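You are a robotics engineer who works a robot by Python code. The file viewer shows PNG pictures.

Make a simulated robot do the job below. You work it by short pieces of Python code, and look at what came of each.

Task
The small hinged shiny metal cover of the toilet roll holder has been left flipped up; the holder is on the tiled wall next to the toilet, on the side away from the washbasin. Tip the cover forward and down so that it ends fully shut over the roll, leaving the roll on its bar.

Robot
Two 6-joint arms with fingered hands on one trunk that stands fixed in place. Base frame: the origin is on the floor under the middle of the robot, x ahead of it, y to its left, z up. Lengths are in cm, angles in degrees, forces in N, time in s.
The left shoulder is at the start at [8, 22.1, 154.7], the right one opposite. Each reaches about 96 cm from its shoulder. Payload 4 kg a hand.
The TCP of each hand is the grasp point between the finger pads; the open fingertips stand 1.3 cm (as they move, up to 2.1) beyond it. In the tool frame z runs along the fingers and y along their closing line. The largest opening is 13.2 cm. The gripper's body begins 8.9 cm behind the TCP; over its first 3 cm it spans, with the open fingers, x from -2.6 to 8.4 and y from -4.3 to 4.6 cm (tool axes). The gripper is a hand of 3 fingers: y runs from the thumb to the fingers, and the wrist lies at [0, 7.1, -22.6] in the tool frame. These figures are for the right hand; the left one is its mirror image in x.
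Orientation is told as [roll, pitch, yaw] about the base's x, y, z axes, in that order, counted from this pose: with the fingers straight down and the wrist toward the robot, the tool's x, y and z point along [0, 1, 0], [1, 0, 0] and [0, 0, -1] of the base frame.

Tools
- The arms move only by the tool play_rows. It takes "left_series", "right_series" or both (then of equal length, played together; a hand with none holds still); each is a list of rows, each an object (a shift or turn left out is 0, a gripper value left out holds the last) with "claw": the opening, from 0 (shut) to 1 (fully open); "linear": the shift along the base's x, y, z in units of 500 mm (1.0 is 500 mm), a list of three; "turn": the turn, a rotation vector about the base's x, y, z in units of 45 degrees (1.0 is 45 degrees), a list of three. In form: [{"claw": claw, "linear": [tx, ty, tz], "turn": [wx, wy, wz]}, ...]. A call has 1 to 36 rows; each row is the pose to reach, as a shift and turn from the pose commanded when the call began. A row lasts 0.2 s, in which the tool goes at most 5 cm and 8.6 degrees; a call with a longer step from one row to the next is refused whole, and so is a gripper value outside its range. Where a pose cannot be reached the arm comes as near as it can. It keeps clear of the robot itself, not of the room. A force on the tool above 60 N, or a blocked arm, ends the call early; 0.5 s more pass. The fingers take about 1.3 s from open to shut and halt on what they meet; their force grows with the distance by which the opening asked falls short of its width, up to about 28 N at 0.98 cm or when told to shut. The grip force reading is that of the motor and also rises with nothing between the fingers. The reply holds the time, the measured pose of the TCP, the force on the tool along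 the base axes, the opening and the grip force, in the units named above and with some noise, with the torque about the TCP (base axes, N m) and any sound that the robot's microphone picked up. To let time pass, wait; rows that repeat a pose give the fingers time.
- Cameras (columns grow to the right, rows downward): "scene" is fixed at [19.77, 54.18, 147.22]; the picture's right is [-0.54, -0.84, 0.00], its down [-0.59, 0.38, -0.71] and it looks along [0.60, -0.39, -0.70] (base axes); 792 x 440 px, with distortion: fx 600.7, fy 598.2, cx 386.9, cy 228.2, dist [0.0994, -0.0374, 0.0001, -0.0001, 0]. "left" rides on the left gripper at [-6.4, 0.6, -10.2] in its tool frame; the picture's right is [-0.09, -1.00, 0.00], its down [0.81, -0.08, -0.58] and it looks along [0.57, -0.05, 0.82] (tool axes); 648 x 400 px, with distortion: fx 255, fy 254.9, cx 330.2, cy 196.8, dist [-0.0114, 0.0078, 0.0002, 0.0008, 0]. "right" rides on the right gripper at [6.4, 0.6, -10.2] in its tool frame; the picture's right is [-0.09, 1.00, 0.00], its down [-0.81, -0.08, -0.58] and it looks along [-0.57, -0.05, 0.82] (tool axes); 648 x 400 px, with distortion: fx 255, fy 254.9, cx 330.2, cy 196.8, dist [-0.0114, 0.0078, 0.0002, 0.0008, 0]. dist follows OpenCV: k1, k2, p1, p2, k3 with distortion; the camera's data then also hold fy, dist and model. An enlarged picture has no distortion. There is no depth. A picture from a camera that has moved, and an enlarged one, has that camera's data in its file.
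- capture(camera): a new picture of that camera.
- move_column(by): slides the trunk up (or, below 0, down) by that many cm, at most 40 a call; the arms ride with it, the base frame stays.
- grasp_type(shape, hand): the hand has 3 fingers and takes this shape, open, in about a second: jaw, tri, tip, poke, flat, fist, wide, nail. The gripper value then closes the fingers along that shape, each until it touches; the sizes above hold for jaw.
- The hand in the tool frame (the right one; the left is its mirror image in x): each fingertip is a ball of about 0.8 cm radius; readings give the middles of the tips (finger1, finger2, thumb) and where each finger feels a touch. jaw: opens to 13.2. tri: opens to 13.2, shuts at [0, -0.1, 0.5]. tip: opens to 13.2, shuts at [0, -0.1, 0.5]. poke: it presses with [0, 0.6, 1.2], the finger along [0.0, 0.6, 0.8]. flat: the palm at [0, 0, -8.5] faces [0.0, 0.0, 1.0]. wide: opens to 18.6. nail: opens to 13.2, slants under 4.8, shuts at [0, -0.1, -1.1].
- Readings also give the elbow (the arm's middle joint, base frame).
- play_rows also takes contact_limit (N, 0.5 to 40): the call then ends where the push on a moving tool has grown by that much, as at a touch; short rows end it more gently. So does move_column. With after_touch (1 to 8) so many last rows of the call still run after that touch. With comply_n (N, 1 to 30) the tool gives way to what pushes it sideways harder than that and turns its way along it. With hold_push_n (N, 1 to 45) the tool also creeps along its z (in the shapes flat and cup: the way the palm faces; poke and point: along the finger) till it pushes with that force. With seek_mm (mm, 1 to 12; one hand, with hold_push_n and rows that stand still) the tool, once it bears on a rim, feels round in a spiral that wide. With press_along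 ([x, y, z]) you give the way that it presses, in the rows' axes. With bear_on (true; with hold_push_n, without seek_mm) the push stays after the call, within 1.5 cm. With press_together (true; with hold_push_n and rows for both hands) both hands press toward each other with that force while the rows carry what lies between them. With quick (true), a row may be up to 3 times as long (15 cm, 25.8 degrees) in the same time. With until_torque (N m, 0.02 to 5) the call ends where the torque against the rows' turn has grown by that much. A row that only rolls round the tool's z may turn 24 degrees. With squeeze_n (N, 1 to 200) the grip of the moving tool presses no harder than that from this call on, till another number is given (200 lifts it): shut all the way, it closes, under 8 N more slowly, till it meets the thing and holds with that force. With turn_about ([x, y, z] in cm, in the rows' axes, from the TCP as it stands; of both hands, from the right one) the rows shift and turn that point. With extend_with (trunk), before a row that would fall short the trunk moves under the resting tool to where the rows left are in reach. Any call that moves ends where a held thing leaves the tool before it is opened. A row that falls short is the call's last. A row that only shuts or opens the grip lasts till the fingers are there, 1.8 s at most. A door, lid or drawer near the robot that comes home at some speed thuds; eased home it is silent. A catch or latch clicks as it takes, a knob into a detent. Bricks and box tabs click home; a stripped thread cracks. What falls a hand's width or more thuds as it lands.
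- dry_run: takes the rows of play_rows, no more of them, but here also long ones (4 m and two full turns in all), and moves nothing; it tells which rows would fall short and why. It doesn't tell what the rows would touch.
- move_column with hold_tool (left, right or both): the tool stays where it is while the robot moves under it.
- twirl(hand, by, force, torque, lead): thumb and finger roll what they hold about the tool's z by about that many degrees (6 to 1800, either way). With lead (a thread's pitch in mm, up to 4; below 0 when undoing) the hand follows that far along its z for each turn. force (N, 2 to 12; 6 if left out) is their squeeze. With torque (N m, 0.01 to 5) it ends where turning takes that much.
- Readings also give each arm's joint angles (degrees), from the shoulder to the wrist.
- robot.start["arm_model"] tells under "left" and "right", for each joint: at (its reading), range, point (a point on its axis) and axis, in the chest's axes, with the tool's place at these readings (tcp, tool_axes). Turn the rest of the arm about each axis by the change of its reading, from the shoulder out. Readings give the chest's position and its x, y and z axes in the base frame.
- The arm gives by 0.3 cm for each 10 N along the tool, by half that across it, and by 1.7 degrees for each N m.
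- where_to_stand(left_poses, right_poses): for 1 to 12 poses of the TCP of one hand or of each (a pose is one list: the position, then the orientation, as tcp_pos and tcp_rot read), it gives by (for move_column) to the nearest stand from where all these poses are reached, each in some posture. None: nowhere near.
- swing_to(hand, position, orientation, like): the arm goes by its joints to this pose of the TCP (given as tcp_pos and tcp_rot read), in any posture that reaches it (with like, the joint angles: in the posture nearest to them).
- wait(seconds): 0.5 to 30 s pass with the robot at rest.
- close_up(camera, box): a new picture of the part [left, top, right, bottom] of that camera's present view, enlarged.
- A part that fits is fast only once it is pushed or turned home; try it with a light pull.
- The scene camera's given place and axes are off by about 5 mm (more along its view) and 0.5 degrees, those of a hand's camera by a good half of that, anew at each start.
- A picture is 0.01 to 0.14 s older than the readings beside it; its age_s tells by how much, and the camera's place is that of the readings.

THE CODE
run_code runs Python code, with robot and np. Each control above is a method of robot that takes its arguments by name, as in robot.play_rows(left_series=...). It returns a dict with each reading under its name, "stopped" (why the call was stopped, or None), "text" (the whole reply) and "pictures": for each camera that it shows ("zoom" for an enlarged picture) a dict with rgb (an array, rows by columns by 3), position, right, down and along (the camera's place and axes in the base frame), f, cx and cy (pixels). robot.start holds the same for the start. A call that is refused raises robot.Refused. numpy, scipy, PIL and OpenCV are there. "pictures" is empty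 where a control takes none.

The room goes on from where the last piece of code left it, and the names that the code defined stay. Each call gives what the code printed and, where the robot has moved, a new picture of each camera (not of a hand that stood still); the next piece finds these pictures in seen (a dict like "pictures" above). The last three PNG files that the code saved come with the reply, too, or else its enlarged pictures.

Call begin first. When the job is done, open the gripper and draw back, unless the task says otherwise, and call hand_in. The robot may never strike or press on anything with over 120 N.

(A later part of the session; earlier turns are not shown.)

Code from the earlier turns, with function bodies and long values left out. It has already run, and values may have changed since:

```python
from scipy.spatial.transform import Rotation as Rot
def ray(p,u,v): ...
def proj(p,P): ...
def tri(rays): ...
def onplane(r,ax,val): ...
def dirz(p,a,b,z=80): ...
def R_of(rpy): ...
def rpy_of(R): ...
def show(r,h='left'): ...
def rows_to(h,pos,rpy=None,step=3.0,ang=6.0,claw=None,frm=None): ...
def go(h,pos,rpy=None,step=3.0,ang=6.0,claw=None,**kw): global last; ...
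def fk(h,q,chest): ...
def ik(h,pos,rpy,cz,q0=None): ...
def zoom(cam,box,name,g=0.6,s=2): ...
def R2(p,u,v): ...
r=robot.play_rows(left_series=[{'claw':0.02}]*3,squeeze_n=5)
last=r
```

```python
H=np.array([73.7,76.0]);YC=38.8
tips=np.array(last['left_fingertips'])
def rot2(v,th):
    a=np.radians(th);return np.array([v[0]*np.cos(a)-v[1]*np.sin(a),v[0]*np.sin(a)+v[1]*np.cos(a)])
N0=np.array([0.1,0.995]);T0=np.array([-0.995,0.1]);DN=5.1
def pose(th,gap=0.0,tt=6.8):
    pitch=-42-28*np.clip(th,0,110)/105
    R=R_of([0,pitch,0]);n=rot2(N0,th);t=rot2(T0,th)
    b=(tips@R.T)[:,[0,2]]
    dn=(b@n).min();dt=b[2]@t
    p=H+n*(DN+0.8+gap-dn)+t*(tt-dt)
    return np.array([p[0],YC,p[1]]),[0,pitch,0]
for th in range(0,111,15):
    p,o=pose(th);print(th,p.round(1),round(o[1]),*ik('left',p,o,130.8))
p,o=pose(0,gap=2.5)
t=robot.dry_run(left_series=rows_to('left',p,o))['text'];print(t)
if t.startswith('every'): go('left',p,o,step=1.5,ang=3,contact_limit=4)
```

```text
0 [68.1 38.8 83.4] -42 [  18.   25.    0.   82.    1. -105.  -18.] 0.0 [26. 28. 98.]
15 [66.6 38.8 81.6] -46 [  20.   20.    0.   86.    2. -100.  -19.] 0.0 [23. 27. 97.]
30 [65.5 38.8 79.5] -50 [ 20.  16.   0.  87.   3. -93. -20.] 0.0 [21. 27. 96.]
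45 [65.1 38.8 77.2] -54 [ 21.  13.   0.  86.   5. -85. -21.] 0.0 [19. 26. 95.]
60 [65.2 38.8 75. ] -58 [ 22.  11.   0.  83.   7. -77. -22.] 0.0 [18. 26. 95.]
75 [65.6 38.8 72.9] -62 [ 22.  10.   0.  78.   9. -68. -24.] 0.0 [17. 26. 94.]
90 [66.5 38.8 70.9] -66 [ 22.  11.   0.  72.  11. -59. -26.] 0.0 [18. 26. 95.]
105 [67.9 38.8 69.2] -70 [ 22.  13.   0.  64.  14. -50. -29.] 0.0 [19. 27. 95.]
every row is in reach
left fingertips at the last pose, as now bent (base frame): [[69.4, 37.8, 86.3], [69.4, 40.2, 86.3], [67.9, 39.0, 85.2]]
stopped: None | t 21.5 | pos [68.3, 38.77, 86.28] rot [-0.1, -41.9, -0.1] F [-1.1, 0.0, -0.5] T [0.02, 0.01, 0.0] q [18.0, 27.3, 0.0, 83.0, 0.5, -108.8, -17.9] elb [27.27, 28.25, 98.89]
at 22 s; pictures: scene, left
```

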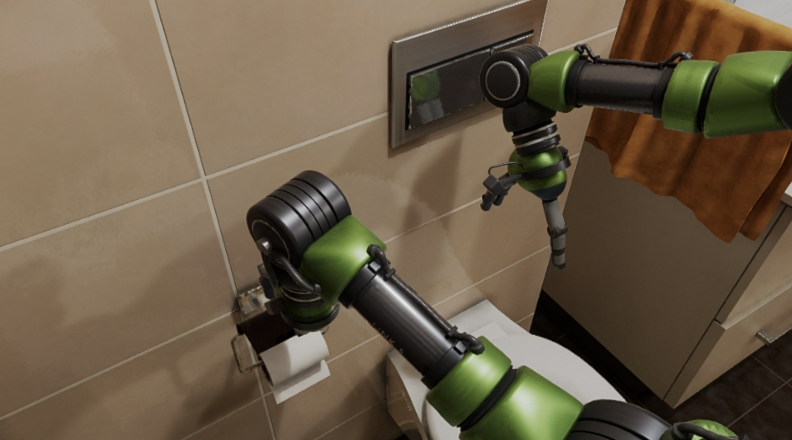

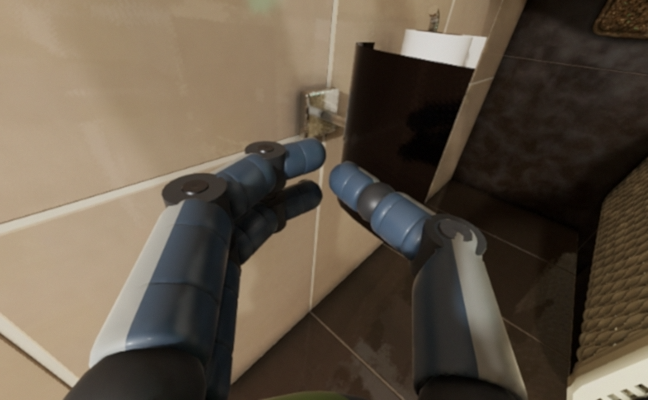

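```python
def path(poses,**kw):
    global last
    p0=np.array(last['left_tcp_pos']);Ra=R_of(last['left_tcp_rot'])
    rows=[{'linear':list((p-p0)/50),'turn':list(Rot.from_matrix(R_of(o)@Ra.T).as_rotvec(degrees=True)/45)} for p,o in poses]
    r=robot.play_rows(left_series=rows,**kw);last=r;show(r)
    print({k:v for k,v in r.items() if any(s in k for s in('touch','sound','mean','fingertips','heard')) and not k.startswith('right')})
    return r
ps=[pose(0,g) for g in (2,1.5,1,.6,.3,0)]+[pose(th) for th in np.arange(2.5,30.1,2.5)]+[pose(30)]*3
r=path(ps,contact_limit=5)
print(r['text'])
```

```text
stopped: None | t 26.0 | pos [65.62, 38.96, 79.35] rot [0.1, -49.9, 0.1] F [0.4, 0.0, 0.6] T [0.03, -0.02, 0.02] q [20.0, 16.5, 0.0, 84.9, 3.0, -92.3, -19.5] elb [21.28, 26.73, 95.74]
{'left_mean force': [0.28, -0.01, 0.01], 'left_fingertips': [[-1.21, 0.93, 0.46], [1.24, 0.96, 0.48], [0.0, -0.98, 0.37]]}
clock: 26.0
left_tcp_pos: [65.62, 38.96, 79.35]
left_tcp_rot: [0.1, -49.9, 0.1]
left_ft_force: [0.4, 0.0, 0.6]
left_mean force: [0.28, -0.01, 0.01]
left_wrist_torque: [0.03, -0.02, 0.02]
left_grip_width: 0.21
left_grasp_force: 0.0
left_shape: jaw
left_fingertips: [[-1.21, 0.93, 0.46], [1.24, 0.96, 0.48], [0.0, -0.98, 0.37]]
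left_joint angles: [20.0, 16.5, 0.0, 84.9, 3.0, -92.3, -19.5]
left_elbow: [21.28, 26.73, 95.74]
right_tcp_pos: [63.23, 1.55, 82.81]
right_tcp_rot: [-0.1, -0.2, -0.1]
right_ft_force: [0.0, -0.1, 0.9]
right_mean force: [-0.18, 0.04, 0.08]
right_wrist_torque: [0.0, -0.04, 0.01]
right_grip_width: 13.16
right_grasp_force: 0.1
right_shape: jaw
right_fingertips: [[1.25, 7.47, 0.5], [-1.19, 7.38, 0.46], [-0.06, -7.49, 0.37]]
right_joint angles: [-20.4, 61.9, 0.0, 14.5, 14.3, -114.1, 21.9]
right_elbow: [40.59, -10.06, 116.26]
left joints allow a turn about the tool's z of: [140.0, -200.0]
trunk travel left (down, up): [-55.9, 28.1]
chest position: [-0.96, 0.26, 130.8]
chest axes: [[1.0, 0.0, 0.0073], [0.0, 1.0, -0.0015], [-0.0073, 0.0015, 1.0]]
at 26 s; pictures: scene, left
```

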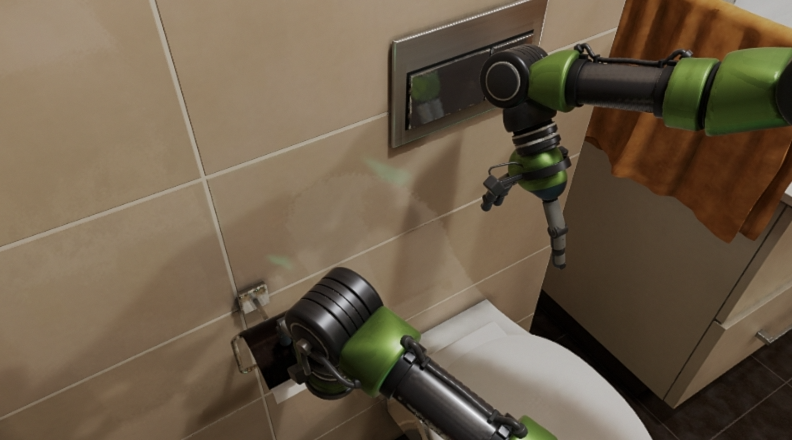

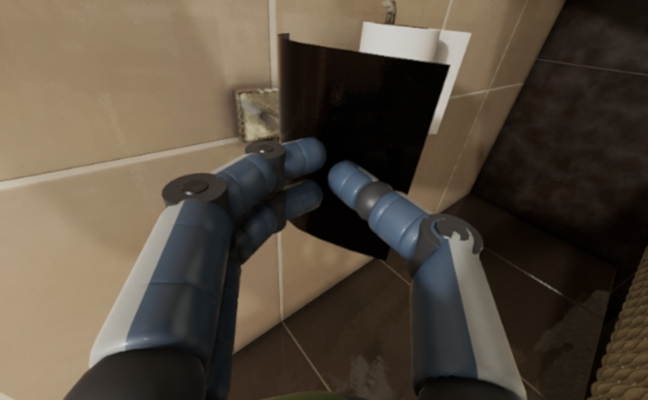

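```python
def meas(p,uv,y):
    Q=onplane(ray(p,*uv),1,y);d=Q[[0,2]]-H
    th=np.degrees(np.arctan2(d[1],d[0]))%360-np.degrees(np.arctan2(81.95-H[1],65.27-H[0]))
    print(Q.round(2),'r',np.linalg.norm(d).round(2),'th',round(th,1))
meas(seen['left'],(449,65),33.36)
meas(seen['left'],(386,260),44.29)
meas(seen['scene'],(269,389),44.29)
ps=[pose(th) for th in np.arange(32.5,75.1,2.5)]+[pose(75)]*3
r=path(ps,contact_limit=4)
```

```text
[62.54 33.36 77.72] r 11.29 th 26.5
[63.32 44.29 76.16] r 10.39 th 34.3
[63.57 44.29 76.29] r 10.14 th 33.6
stopped: None | t 30.4 | pos [65.69, 38.73, 73.09] rot [0.1, -62.1, -0.1] F [-0.9, 0.6, 0.6] T [0.0, -0.02, -0.01] q [21.6, 10.9, 0.0, 76.4, 8.4, -67.2, -23.5] elb [18.1, 26.15, 94.83]
{'left_mean force': [0.16, 0.33, -0.19], 'left_fingertips': [[-1.21, 0.93, 0.46], [1.24, 0.96, 0.48], [0.0, -0.98, 0.37]]}
at 30 s; pictures: scene, left
```

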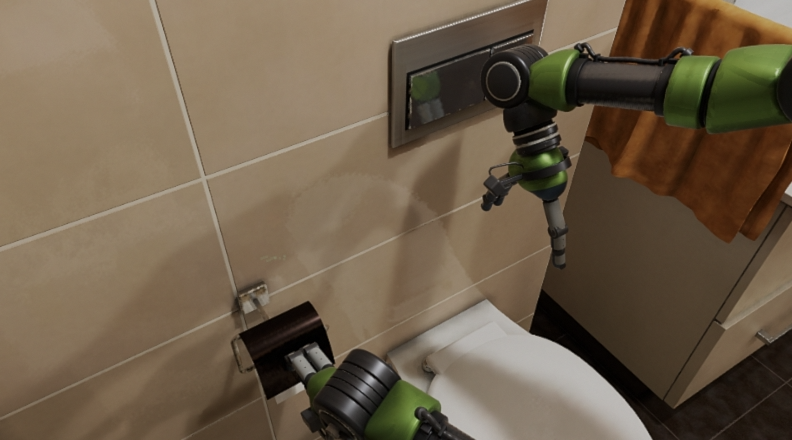

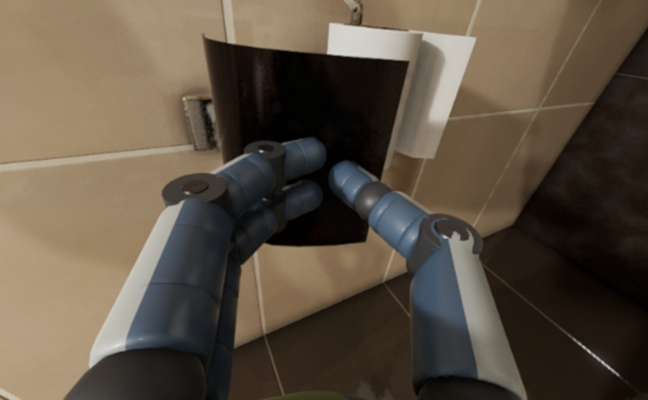

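```python
meas(seen['left'],(366,241),44.29)
meas(seen['scene'],(268,399),44.29)
ps=[pose(th) for th in np.arange(76.5,112,1.25)]
print(len(ps))
r=path(ps,contact_limit=2.5)
r=robot.wait(seconds=0.6);last=r;show(r);print(r['left_mean force'],r['left_fingertips'])
print([l for l in r['text'].split('\n') if 'touch' in l or 'sound' in l])
```

```text
[66.09 44.29 69.37] r 10.09 th 76.3
[65.62 44.29 70.78] r 9.62 th 68.1
29
stopped: stopped in row 22 (left hand): the force on the tool changed by as much as was asked; the commanded pose now lies on the row's line, as far along as the tool got | t 35.3 | pos [67.35, 38.74, 69.68] rot [-0.3, -68.6, 0.1] F [-1.5, 0.5, 0.4] T [-0.04, -0.01, 0.04] q [21.9, 13.0, 0.0, 64.4, 13.0, -51.7, -27.7] elb [19.14, 26.67, 95.45]
{'left_fingertips': [[-1.21, 0.93, 0.46], [1.24, 0.96, 0.48], [0.0, -0.98, 0.37]], 'left_touch': [[-1.05, 0.65, 1.37], [1.17, 0.68, 1.35], None]}
stopped: None | t 35.9 | pos [67.37, 38.72, 69.66] rot [-0.3, -68.6, 0.1] F [-0.5, -0.4, 0.0] T [0.01, -0.01, -0.01] q [21.9, 13.0, 0.0, 64.4, 13.0, -51.7, -27.7] elb [19.14, 26.67, 95.45]
[-0.88, 0.31, 0.37] [[-1.21, 0.93, 0.46], [1.24, 0.96, 0.48], [0.0, -0.98, 0.37]]
['left_touch: [[-1.15, 0.73, 1.42], [1.25, 0.69, 1.43], -]']
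at 36 s; pictures: scene, left
```

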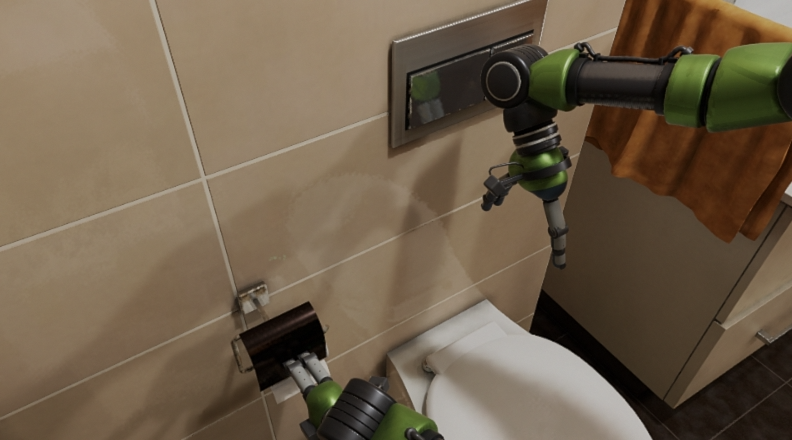

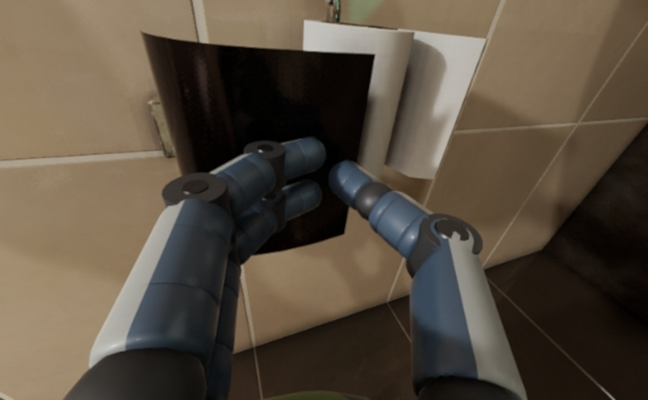

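```python
meas(seen['left'],(345,234),44.29)
ps=[pose(th) for th in (101,101.5,102,102.5,103,103,103,103)]
r=path(ps,contact_limit=4)
r=robot.wait(seconds=0.6);last=r;show(r);print(r['left_mean force'],r['left_fingertips'],r.get('left_touch'))
```

```text
[68.91 44.29 67.21] r 10.01 th 96.6
stopped: stopped in row 3 (left hand): the force on the tool changed by as much as was asked; the commanded pose now lies on the row's line, as far along as the tool got | t 37.1 | pos [67.29, 38.95, 69.48] rot [0.0, -69.3, 0.0] F [-2.8, 0.4, -0.6] T [0.03, -0.02, -0.01] q [22.0, 12.9, 0.0, 64.0, 13.5, -50.6, -28.3] elb [19.14, 26.67, 95.45]
{'left_fingertips': [[-1.21, 0.93, 0.46], [1.24, 0.96, 0.48], [0.0, -0.98, 0.37]], 'left_touch': [[-1.16, 0.73, 1.41], [1.16, 0.78, 1.4], None]}
stopped: None | t 37.7 | pos [67.3, 38.97, 69.52] rot [0.0, -69.3, 0.0] F [-3.4, 0.0, -0.2] T [-0.02, 0.02, -0.05] q [22.0, 12.9, 0.0, 64.1, 13.5, -50.7, -28.2] elb [19.14, 26.67, 95.45]
[-2.33, -0.31, -0.33] [[-1.21, 0.93, 0.46], [1.24, 0.96, 0.48], [0.0, -0.98, 0.37]] [[-1.12, 0.75, 1.4], [1.15, 0.83, 1.41], None]
at 38 s; pictures: scene
```

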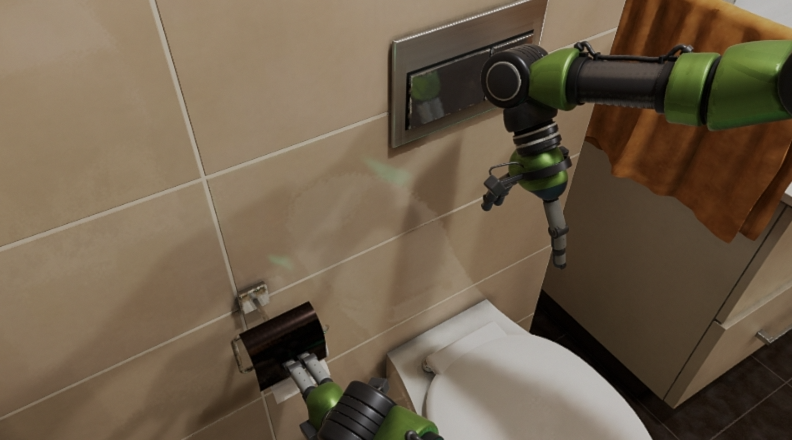

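```python
C0=robot.capture(camera='left')['pictures']['left']
meas(C0,(345,234),44.29)
go('left',[60,38.9,70],None,step=1.5)
t=robot.dry_run(left_series=rows_to('left',[61,25,72],[0,-65,0]))['text'];print(t)
if t.startswith('every'): go('left',[61,25,72],[0,-65,0],claw=1.0,step=2,contact_limit=5)
S3=zoom('scene',[215,275,345,405],'s3.png')
```

```text
[68.95 44.29 67.24] r 9.96 th 96.8
stopped: None | t 39.5 | pos [60.04, 38.83, 70.03] rot [0.2, -69.4, -0.1] F [0.6, -0.2, 1.2] T [0.04, -0.01, 0.01] q [25.9, 1.6, 0.0, 78.9, 14.9, -55.0, -31.8] elb [12.08, 23.98, 93.63]
every row is in reach
left fingertips at the last pose, as now bent (base frame): [[61.8, 23.9, 72.7], [62.0, 26.3, 72.7], [60.9, 25.1, 71.0]]
stopped: None | t 45.5 | pos [61.1, 25.06, 71.99] rot [0.1, -65.3, 0.2] F [-0.4, 0.6, 0.4] T [0.02, -0.04, 0.02] q [4.4, -2.0, 0.0, 88.2, 1.9, -61.5, -4.8] elb [10.37, 22.22, 93.07]
at 46 s; pictures: scene, left, s3.png
```

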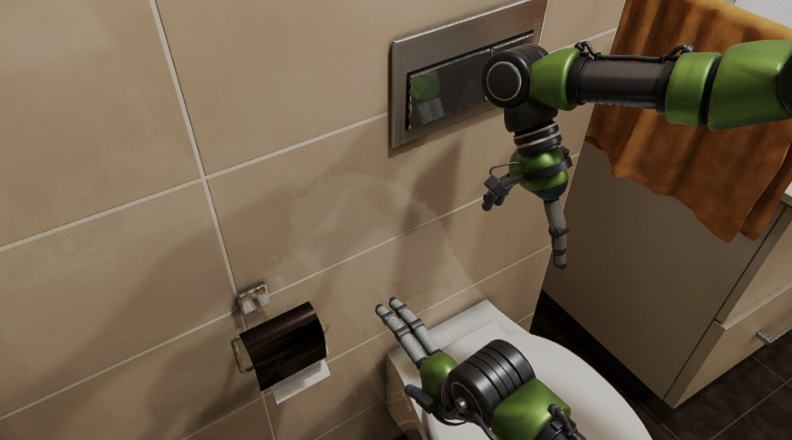

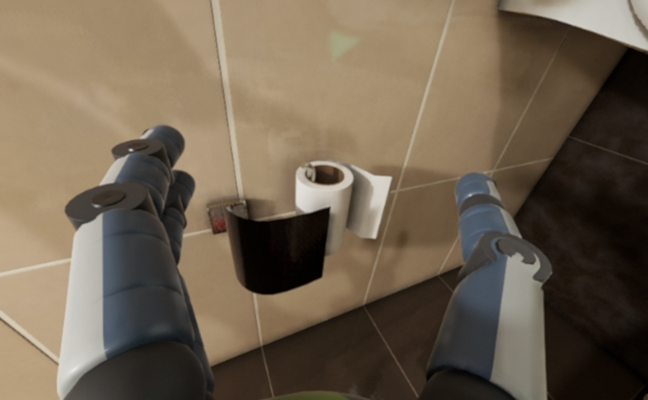

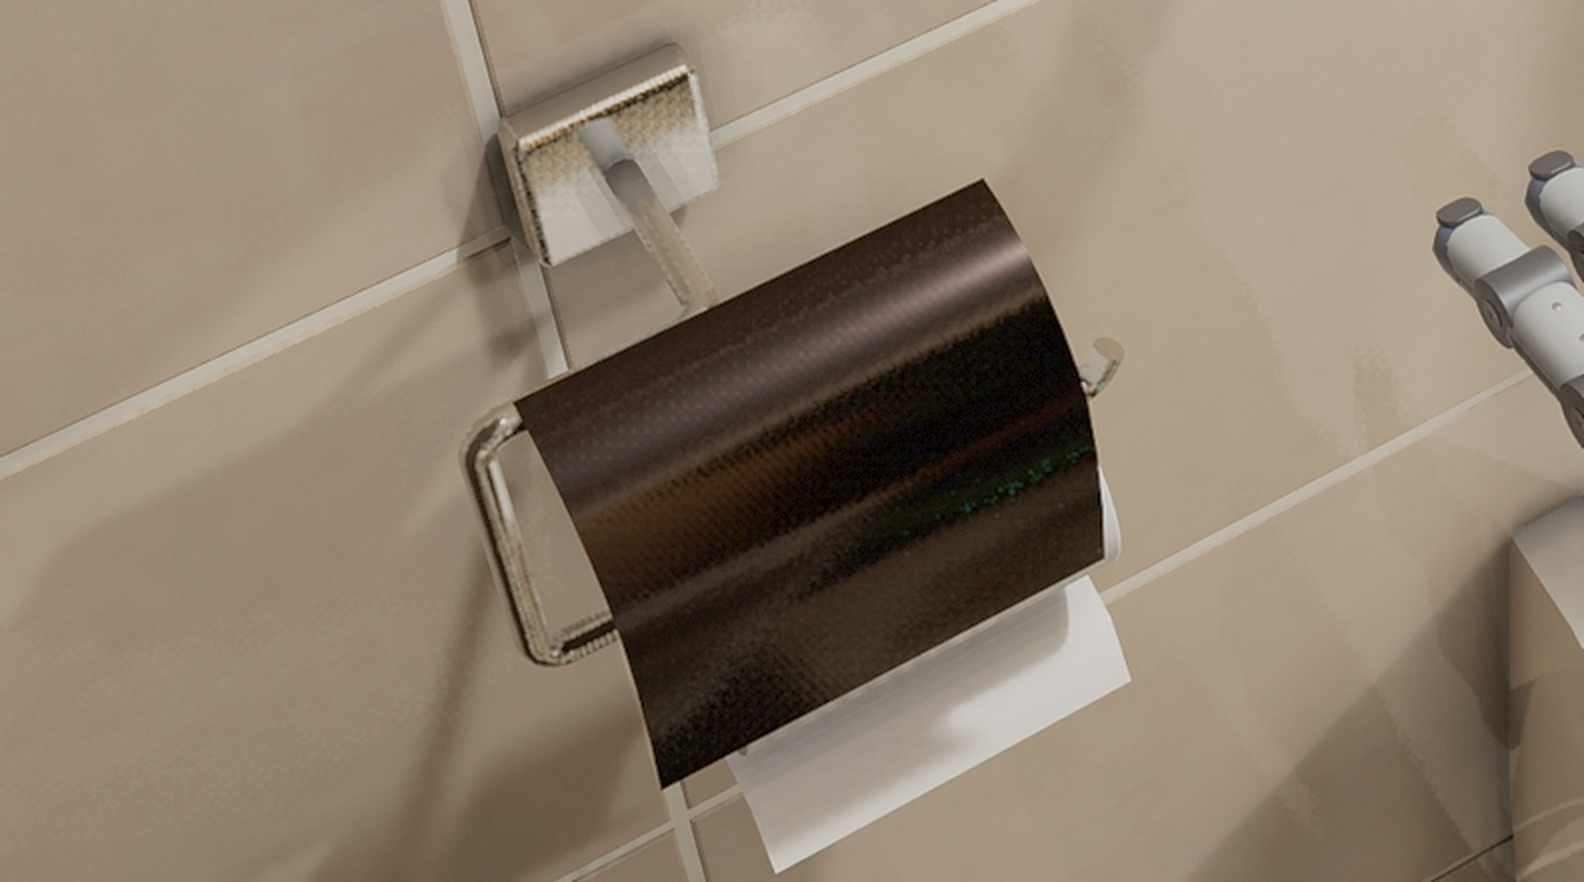

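```python
Lc=seen['left']
for k,v in {'-y':[R2(S3,1104,558),ray(Lc,330,207)],'+y':[R2(S3,662,788),ray(Lc,322,277)]}.items():
    Q,e=tri(v);d=Q[[0,2]]-H
    print(k,Q.round(2),e,'th',round(np.degrees(np.arctan2(d[1],d[0]))%360-np.degrees(np.arctan2(81.95-H[1],65.27-H[0])),1))
print('pressed corner reprojected',proj(Lc,[68.95,44.29,67.24]))
L3=zoom('left',[200,140,420,305],'l3.png')
t=robot.dry_run(left_series=rows_to('left',[54,25,82],[0,-62,0]))['text'];print(t)
if t.startswith('every'): go('left',[54,25,82],[0,-62,0],step=2)
r=robot.wait(seconds=3);last=r;print(r['left_grip_width'])
S4=zoom('scene',[215,275,345,405],'s4.png')
```

```text
-y [69.22 33.38 67.29] [0.14, 0.14] th 98.0
+y [69.39 44.29 67.15] [0.12, 0.12] th 99.3
pressed corner reprojected [[321.98924158 279.41491108]]
every row is in reach
left fingertips at the last pose, as now bent (base frame): [[57.8, 23.8, 88.4], [57.8, 26.2, 88.4], [50.7, 25.0, 75.3]]
stopped: None | t 47.5 | pos [53.78, 24.96, 82.17] rot [0.3, -61.8, -0.4] F [0.7, -0.1, 0.5] T [-0.02, 0.0, 0.01] q [5.3, -11.6, 0.0, 116.6, 1.8, -83.6, -5.3] elb [4.07, 22.02, 93.34]
13.14
at 50 s; pictures: scene, left, l3.png, s4.png
```

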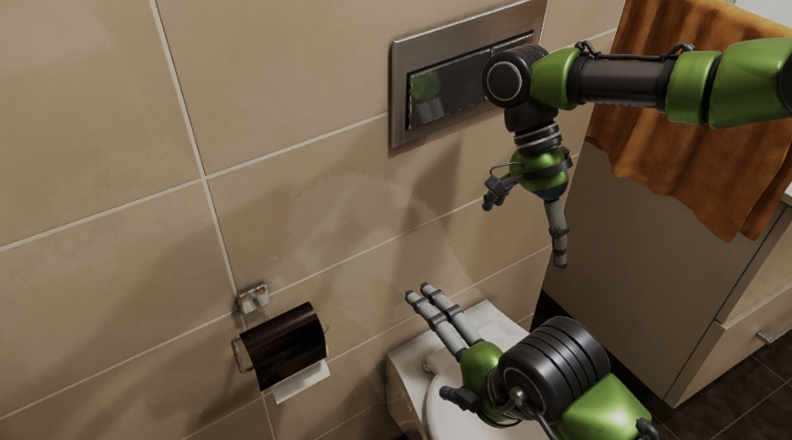

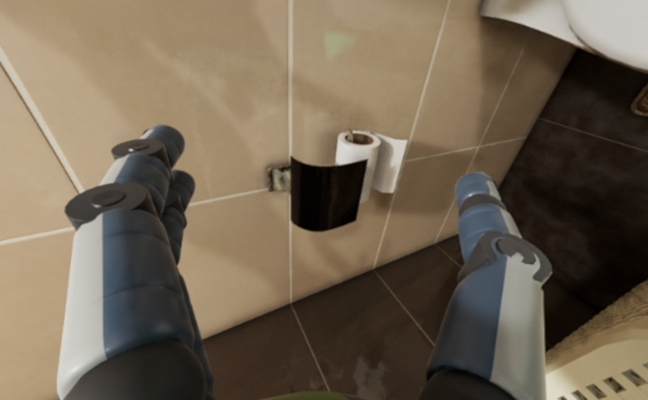

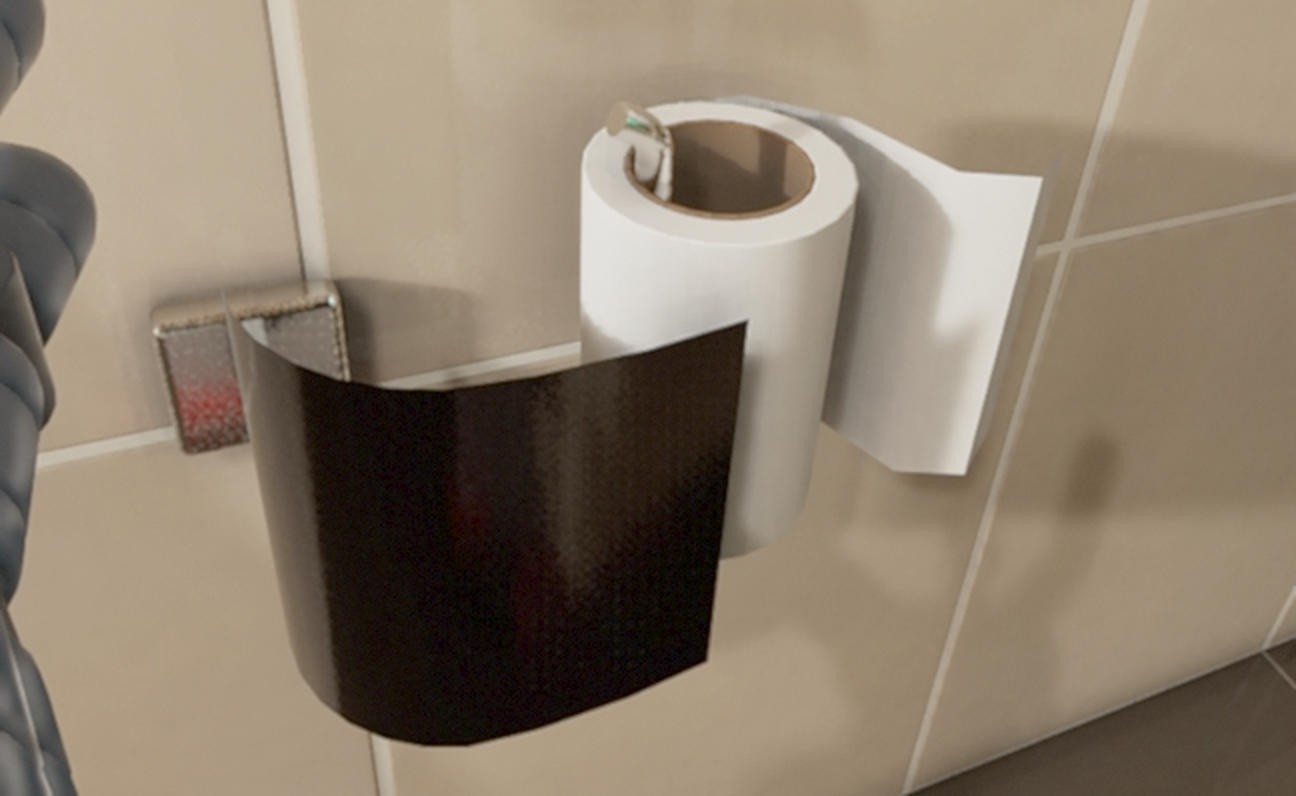

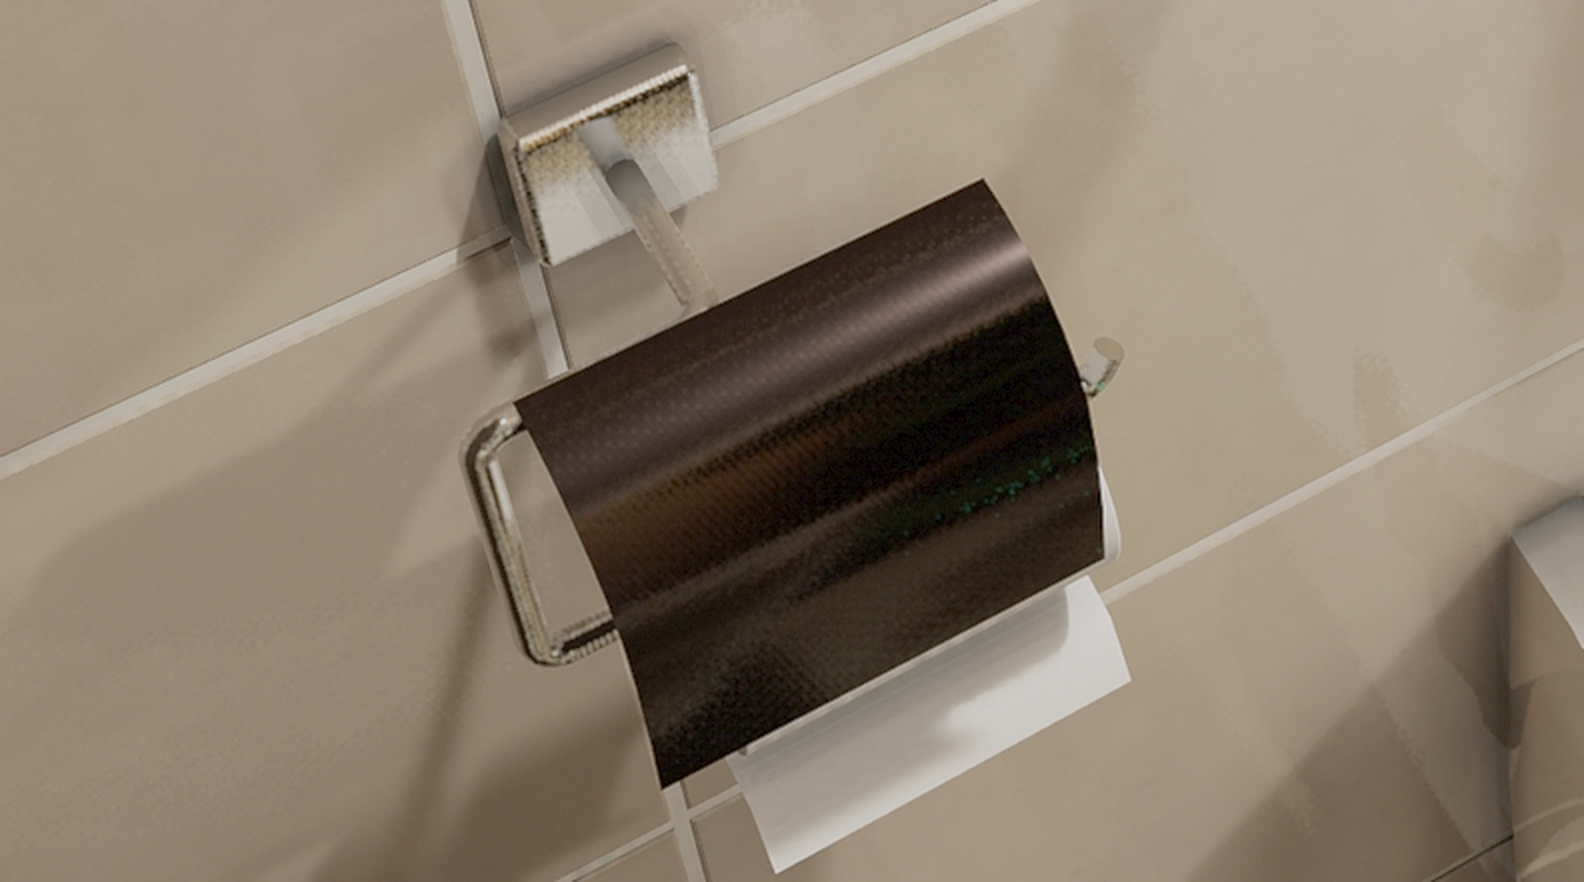

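Request:
hand_in()

```text
Handed in.
```

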